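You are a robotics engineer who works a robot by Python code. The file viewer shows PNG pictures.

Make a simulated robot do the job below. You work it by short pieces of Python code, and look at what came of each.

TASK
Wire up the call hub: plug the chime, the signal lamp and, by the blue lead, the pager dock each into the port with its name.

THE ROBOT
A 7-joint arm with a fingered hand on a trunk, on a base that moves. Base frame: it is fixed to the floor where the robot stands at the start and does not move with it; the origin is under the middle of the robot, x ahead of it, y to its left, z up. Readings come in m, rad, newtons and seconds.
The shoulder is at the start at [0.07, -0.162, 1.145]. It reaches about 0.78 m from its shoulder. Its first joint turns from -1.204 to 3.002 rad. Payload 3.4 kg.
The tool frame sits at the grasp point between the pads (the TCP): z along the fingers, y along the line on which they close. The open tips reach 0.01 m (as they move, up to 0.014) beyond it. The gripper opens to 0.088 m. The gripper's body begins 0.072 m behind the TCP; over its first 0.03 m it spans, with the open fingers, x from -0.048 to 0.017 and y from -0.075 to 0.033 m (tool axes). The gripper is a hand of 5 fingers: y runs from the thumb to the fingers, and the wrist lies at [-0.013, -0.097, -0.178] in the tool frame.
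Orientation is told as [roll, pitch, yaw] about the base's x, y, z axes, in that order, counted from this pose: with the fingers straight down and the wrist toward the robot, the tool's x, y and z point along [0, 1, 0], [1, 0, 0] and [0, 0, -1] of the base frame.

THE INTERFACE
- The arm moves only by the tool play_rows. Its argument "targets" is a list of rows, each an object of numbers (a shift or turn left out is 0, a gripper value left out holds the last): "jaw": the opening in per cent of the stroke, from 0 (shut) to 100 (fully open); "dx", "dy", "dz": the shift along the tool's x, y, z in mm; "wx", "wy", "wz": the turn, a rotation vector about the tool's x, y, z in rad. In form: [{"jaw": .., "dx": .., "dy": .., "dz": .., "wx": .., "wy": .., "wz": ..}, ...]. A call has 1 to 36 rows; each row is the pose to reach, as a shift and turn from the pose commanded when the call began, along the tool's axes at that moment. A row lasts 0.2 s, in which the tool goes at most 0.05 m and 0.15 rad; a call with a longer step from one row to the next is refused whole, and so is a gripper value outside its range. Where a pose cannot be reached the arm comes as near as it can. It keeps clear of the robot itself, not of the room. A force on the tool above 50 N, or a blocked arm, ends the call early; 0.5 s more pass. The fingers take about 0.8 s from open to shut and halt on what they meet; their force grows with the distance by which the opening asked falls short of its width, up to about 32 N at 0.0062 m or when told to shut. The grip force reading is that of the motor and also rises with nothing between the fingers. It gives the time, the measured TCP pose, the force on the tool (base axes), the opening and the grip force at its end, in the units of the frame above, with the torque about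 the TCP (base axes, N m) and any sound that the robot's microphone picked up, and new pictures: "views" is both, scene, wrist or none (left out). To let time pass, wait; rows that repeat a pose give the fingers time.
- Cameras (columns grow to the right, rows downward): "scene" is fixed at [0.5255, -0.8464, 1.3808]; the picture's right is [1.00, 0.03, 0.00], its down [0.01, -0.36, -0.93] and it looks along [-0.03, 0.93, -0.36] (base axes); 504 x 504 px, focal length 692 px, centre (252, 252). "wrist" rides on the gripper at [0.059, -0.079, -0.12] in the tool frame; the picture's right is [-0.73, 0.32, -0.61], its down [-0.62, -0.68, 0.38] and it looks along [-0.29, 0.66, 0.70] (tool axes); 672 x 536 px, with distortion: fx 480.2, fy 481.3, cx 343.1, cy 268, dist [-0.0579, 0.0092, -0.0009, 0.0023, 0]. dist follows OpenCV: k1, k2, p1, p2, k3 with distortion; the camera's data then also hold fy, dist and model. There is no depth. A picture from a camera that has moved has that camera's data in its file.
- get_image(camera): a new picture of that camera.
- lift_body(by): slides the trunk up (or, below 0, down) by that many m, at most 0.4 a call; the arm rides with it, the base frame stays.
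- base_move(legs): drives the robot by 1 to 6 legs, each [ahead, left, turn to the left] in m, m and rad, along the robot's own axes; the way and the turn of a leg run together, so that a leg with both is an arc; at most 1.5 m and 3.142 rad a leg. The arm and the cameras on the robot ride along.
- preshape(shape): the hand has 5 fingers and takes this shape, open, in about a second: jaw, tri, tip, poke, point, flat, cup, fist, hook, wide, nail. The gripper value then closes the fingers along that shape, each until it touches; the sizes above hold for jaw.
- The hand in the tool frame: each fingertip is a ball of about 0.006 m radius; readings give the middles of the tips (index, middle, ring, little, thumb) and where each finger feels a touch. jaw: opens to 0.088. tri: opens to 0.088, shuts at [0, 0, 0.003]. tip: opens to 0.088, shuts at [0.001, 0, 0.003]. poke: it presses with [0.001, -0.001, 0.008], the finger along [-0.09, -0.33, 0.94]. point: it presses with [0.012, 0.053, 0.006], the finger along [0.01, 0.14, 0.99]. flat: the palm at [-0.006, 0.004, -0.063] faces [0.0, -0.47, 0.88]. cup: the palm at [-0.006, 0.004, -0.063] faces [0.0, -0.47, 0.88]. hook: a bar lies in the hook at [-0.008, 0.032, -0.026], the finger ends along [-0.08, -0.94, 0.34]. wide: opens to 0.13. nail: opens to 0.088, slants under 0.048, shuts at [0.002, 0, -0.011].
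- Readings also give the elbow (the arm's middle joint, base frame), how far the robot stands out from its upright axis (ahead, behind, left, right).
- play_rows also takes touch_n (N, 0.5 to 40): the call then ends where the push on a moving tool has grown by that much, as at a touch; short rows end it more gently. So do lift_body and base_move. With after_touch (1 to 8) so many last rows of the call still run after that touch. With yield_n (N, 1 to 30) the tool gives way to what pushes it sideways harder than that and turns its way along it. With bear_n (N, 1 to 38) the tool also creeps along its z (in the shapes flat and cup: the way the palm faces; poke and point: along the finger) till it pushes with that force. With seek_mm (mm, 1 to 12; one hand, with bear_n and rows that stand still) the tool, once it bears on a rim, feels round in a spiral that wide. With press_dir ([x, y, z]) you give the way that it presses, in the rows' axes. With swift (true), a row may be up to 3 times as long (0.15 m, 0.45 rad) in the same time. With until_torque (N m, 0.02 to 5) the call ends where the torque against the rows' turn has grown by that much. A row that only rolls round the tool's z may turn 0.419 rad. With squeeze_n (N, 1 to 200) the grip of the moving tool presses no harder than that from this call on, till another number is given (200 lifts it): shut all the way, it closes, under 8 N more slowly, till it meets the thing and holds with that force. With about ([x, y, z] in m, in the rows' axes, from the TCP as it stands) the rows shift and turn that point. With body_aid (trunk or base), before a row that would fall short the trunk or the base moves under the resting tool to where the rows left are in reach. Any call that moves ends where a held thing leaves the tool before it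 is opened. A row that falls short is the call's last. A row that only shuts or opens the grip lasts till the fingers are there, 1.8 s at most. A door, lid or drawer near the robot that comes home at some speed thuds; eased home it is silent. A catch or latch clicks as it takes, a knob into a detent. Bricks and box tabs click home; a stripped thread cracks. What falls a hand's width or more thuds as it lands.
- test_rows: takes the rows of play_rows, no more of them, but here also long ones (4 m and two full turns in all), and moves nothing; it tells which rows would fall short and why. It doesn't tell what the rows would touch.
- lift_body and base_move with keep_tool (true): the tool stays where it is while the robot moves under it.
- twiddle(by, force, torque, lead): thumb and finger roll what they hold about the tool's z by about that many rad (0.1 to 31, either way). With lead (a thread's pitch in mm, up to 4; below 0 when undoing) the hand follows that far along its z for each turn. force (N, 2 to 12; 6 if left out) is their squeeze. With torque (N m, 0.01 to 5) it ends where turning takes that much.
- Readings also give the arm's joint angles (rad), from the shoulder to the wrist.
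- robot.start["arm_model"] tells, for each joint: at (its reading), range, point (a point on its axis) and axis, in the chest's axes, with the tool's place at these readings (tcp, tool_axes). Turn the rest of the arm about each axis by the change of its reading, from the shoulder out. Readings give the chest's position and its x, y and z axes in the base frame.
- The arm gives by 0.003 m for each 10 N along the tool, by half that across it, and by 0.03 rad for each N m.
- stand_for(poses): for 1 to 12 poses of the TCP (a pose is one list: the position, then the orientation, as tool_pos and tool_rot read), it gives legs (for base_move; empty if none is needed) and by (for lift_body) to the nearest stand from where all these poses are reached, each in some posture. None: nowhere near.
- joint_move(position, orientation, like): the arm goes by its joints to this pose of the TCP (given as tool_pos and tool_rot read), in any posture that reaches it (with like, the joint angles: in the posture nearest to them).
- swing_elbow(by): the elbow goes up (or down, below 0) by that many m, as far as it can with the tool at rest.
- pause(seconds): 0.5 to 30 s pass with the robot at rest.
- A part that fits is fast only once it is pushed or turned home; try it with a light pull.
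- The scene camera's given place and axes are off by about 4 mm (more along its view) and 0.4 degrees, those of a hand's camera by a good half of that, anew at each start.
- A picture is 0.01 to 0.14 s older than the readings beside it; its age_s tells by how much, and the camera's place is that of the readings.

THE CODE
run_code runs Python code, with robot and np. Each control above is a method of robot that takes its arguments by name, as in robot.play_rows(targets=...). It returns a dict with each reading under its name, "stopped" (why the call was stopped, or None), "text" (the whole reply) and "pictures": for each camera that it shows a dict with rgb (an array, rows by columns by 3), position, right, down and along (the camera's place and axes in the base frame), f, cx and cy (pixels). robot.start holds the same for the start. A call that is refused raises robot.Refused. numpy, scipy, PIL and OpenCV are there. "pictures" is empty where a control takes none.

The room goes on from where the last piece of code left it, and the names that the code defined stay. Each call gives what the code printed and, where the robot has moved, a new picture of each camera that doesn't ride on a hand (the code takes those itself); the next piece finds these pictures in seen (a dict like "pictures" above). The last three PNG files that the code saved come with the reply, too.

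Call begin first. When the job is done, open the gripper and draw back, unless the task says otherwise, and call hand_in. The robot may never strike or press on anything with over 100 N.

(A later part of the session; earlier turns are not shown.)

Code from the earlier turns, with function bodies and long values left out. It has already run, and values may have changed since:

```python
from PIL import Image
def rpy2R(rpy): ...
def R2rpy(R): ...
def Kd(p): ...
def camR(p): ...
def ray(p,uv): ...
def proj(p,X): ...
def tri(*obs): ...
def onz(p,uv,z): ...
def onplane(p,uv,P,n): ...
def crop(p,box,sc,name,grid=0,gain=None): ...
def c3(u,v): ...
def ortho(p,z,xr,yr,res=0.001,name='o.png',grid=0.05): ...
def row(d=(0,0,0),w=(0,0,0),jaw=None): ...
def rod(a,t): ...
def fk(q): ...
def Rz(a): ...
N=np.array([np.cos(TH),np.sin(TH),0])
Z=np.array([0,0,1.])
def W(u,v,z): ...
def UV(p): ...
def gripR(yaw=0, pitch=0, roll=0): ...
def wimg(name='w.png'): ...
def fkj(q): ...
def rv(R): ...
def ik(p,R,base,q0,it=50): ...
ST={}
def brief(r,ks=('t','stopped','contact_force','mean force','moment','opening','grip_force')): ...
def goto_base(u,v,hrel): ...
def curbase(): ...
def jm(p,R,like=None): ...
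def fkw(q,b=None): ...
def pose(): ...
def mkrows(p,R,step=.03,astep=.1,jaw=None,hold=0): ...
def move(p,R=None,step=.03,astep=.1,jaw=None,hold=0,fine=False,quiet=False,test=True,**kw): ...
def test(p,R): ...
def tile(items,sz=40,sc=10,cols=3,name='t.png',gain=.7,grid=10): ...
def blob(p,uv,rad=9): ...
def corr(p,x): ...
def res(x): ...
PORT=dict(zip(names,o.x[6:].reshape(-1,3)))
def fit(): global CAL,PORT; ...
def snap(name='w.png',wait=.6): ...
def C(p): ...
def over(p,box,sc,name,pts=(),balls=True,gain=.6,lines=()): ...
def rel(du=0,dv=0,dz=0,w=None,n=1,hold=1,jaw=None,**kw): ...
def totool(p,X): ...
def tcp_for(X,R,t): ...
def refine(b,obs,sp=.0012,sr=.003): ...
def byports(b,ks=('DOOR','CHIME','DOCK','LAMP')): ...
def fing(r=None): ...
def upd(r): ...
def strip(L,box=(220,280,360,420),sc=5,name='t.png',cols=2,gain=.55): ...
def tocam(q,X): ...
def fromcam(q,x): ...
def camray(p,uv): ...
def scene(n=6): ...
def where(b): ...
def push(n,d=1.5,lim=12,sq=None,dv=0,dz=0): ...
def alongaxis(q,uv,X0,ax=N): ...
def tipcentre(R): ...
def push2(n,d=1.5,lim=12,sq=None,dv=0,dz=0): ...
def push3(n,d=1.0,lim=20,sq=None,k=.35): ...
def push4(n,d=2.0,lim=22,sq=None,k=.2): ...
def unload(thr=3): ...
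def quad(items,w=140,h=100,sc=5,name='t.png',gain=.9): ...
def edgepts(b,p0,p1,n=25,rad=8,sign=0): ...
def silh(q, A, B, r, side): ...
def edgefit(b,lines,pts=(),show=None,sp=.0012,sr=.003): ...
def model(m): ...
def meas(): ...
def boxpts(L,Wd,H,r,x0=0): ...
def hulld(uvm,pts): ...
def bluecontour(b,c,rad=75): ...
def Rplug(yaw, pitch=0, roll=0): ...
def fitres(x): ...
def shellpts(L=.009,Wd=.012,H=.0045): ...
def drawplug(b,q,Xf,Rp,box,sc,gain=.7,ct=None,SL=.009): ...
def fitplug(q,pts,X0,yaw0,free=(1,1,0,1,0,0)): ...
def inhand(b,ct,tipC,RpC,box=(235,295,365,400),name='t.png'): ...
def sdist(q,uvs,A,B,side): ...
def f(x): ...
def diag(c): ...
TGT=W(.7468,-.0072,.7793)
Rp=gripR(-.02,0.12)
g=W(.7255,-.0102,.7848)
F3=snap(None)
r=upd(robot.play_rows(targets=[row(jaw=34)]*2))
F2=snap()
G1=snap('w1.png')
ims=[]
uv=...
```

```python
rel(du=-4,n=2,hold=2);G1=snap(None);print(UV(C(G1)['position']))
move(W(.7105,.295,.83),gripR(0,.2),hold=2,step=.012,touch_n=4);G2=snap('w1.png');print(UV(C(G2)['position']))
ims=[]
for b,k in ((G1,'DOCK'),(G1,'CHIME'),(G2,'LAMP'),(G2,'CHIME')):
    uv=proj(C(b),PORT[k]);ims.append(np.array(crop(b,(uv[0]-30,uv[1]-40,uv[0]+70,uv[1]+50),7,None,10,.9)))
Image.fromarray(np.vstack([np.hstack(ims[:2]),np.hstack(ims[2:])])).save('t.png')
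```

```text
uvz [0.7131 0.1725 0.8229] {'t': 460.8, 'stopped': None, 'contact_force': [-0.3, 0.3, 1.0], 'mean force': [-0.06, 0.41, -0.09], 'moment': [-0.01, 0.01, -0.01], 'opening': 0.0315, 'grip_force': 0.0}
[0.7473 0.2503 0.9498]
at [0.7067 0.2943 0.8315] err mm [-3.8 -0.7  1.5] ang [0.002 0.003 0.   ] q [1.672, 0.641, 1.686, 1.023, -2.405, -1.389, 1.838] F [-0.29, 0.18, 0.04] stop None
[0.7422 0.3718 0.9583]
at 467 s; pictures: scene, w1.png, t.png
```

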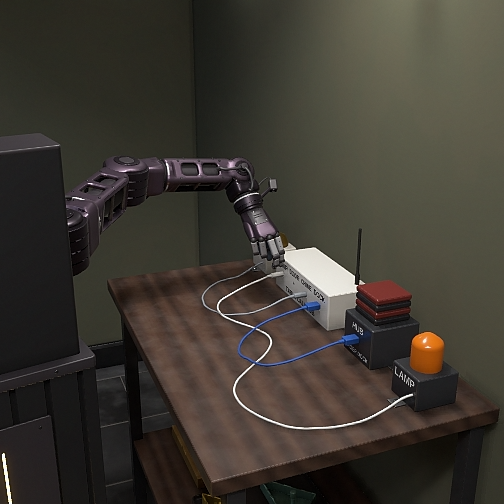

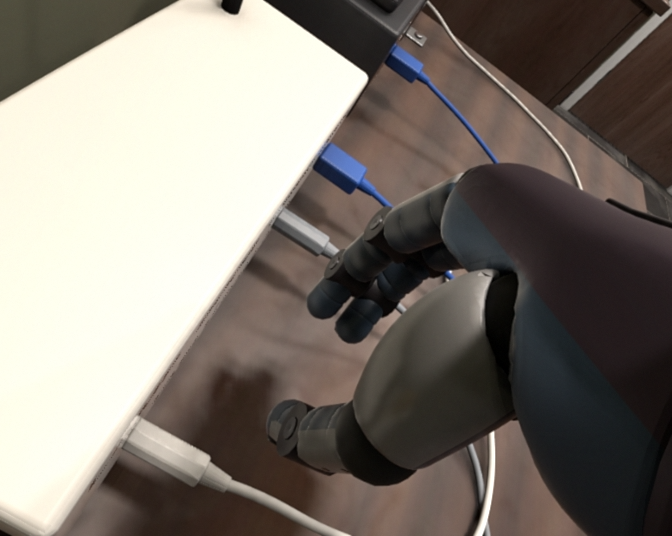

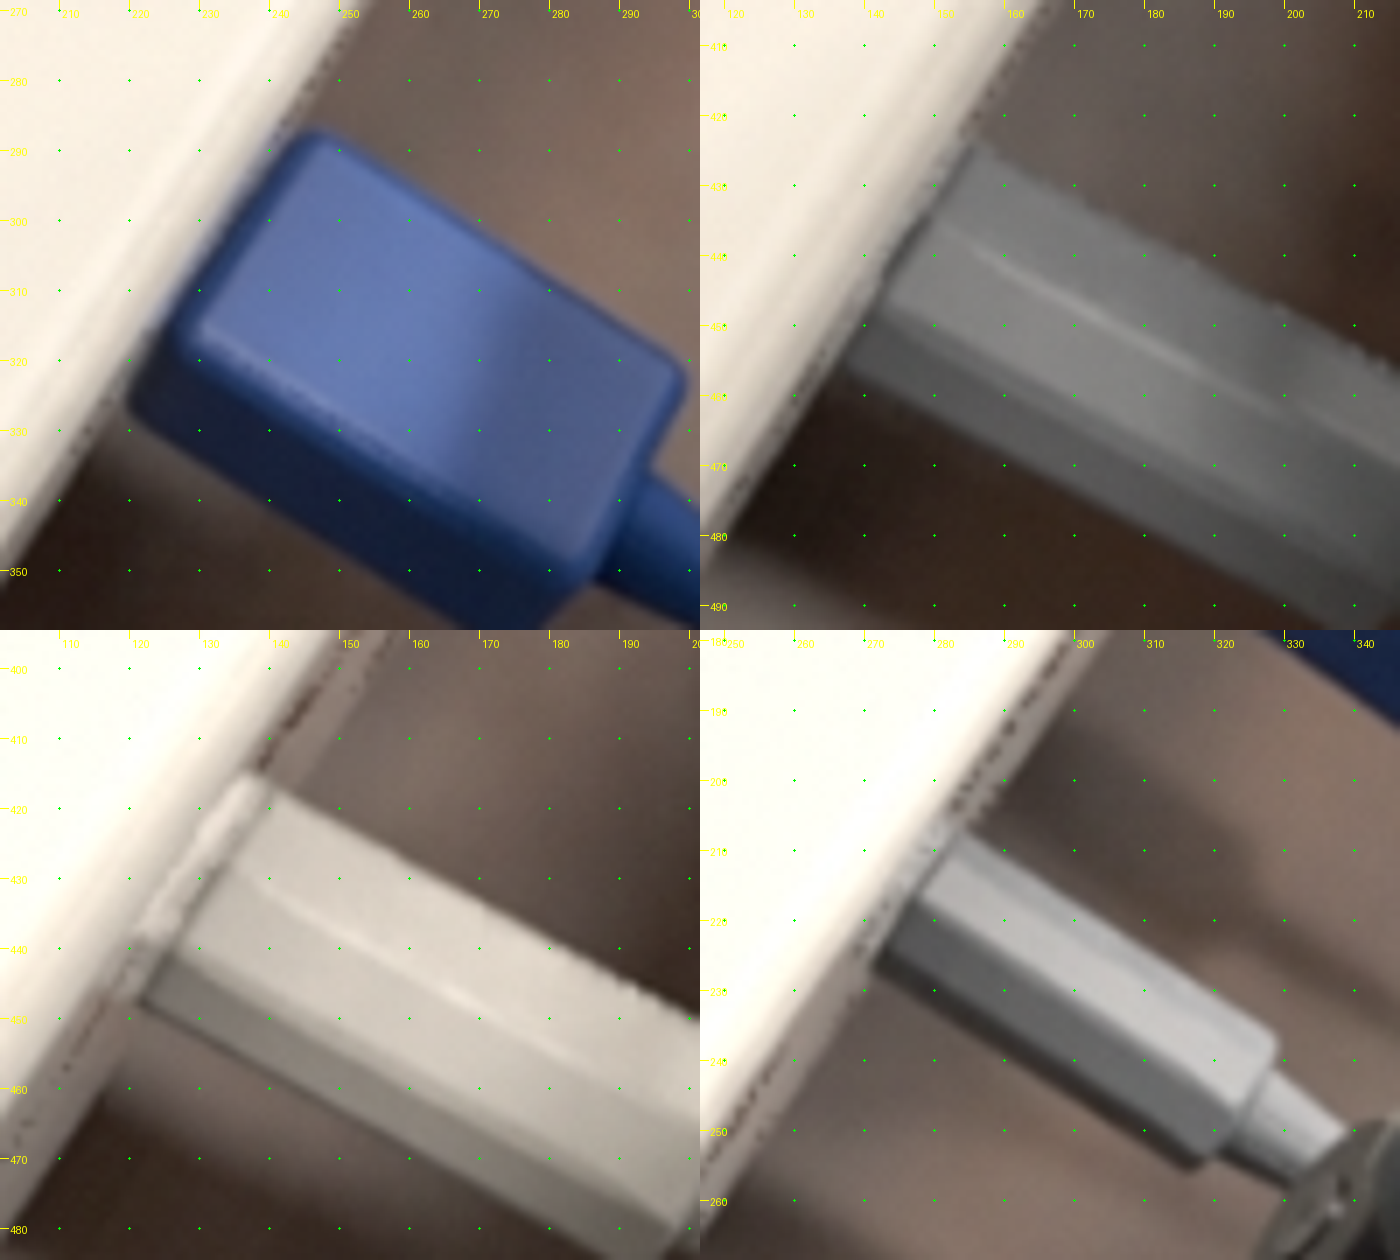

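```python
move(W(.66,.27,.88),gripR(0,.2),quiet=True)
move(W(.56,.25,.93),gripR(.6,.35),jaw=100,hold=2);G3=snap('w1.png',1)
move(W(.52,.22,1.02),gripR(.3,.35),hold=1)
r=upd(robot.pause(seconds=4));print(r['text'])
sc=scene(3)
a=crop(sc,(100,200,504,504),3,'t.png')
```

```text
at [0.561  0.2487 0.932 ] err mm [ 1.  -1.3  2. ] ang [-0.007 -0.002 -0.001] q [2.072, -0.073, 1.623, 2.211, -2.267, -0.579, 0.96] F [0.01, -0.49, 0.14] stop None
at [0.5198 0.218  1.0172] err mm [-0.2 -2.  -2.8] ang [ 0.003 -0.002  0.003] q [1.852, -0.108, 1.126, 2.128, -2.384, -1.148, 1.026] F [0.1, -0.5, 0.1] stop None
t: 477.1
tool_pos: [0.3907, 0.4066, 1.0171]
tool_rot: [0.353, 0.002, -0.857]
contact_force: [0.7, -0.5, -0.3]
mean force: [-0.13, 0.18, 0.1]
moment: [-0.02, -0.02, 0.0]
opening: 0.0864
grip_force: 0.1
shape: tri
fingertips: [[0.0074, 0.0484, 0.002], [-0.0068, 0.0498, 0.0028], [-0.0208, -0.0064, -0.0455], [-0.03, -0.0072, -0.0518], [0.0003, -0.0512, 0.0008]]
joint angles: [1.852, -0.108, 1.127, 2.126, -2.384, -1.147, 1.026]
elbow: [0.0209, 0.4007, 1.1079]
trunk travel left (down, up): [-0.498, 0.442]
robot x, y, heading: [0.0965, 0.0136, 2.156]
stands out: [0.438, 0.261, 0.261, 0.487]
chest position: [0.0952, 0.0139, 1.0092]
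chest axes: [[-0.5539, 0.8326, -0.0005], [-0.8326, -0.5539, 0.0015], [0.001, 0.0013, 1.0]]
at 477 s; pictures: scene, w1.png, t.png
```

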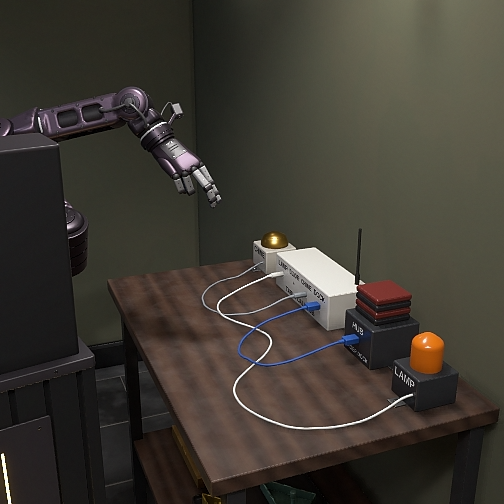

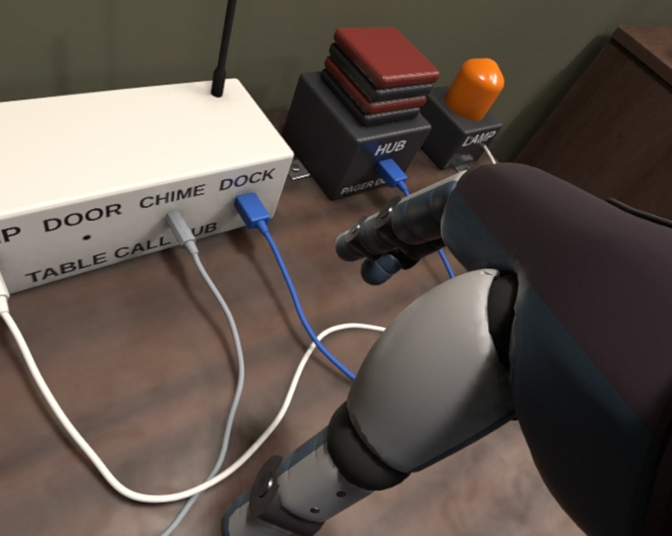

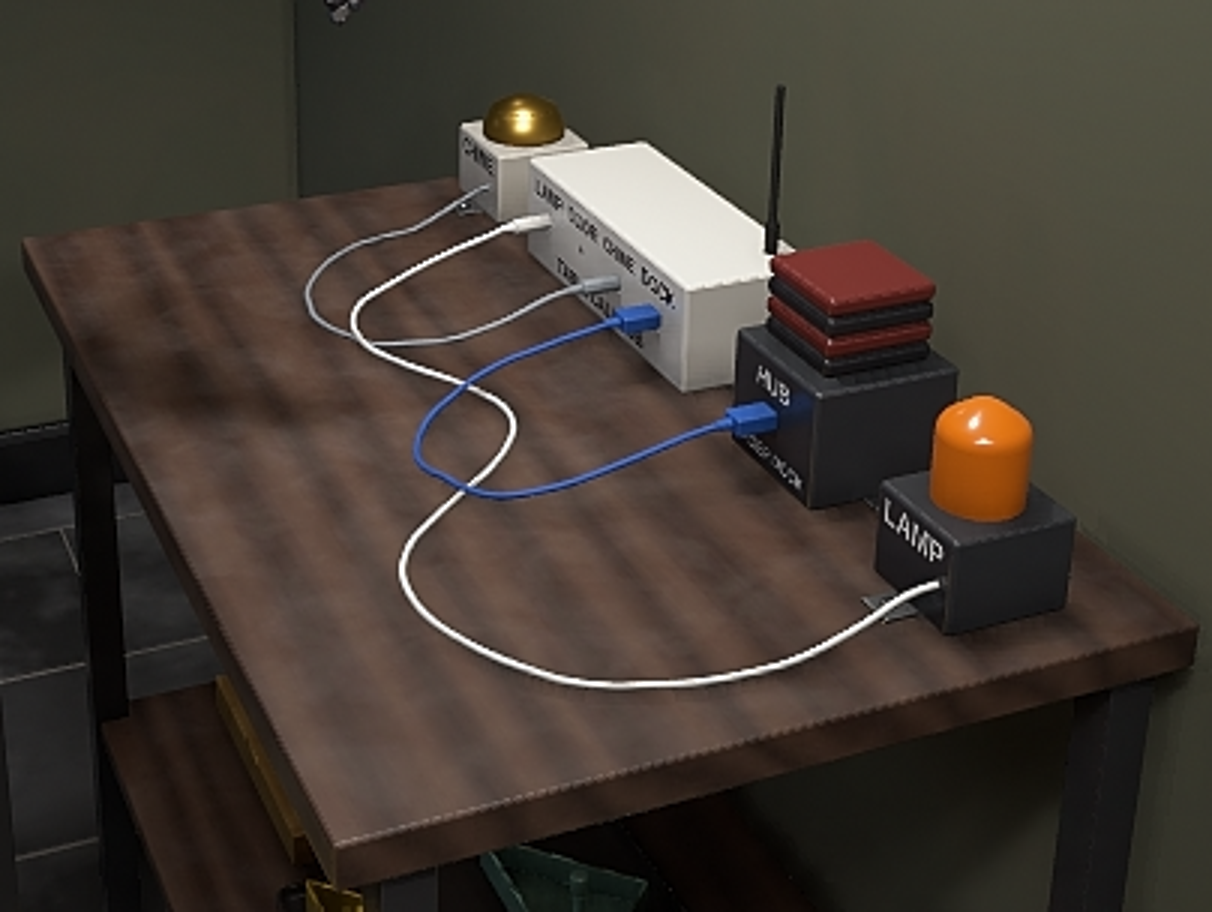

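Request:
hand_in()

```text
Handed in.
```

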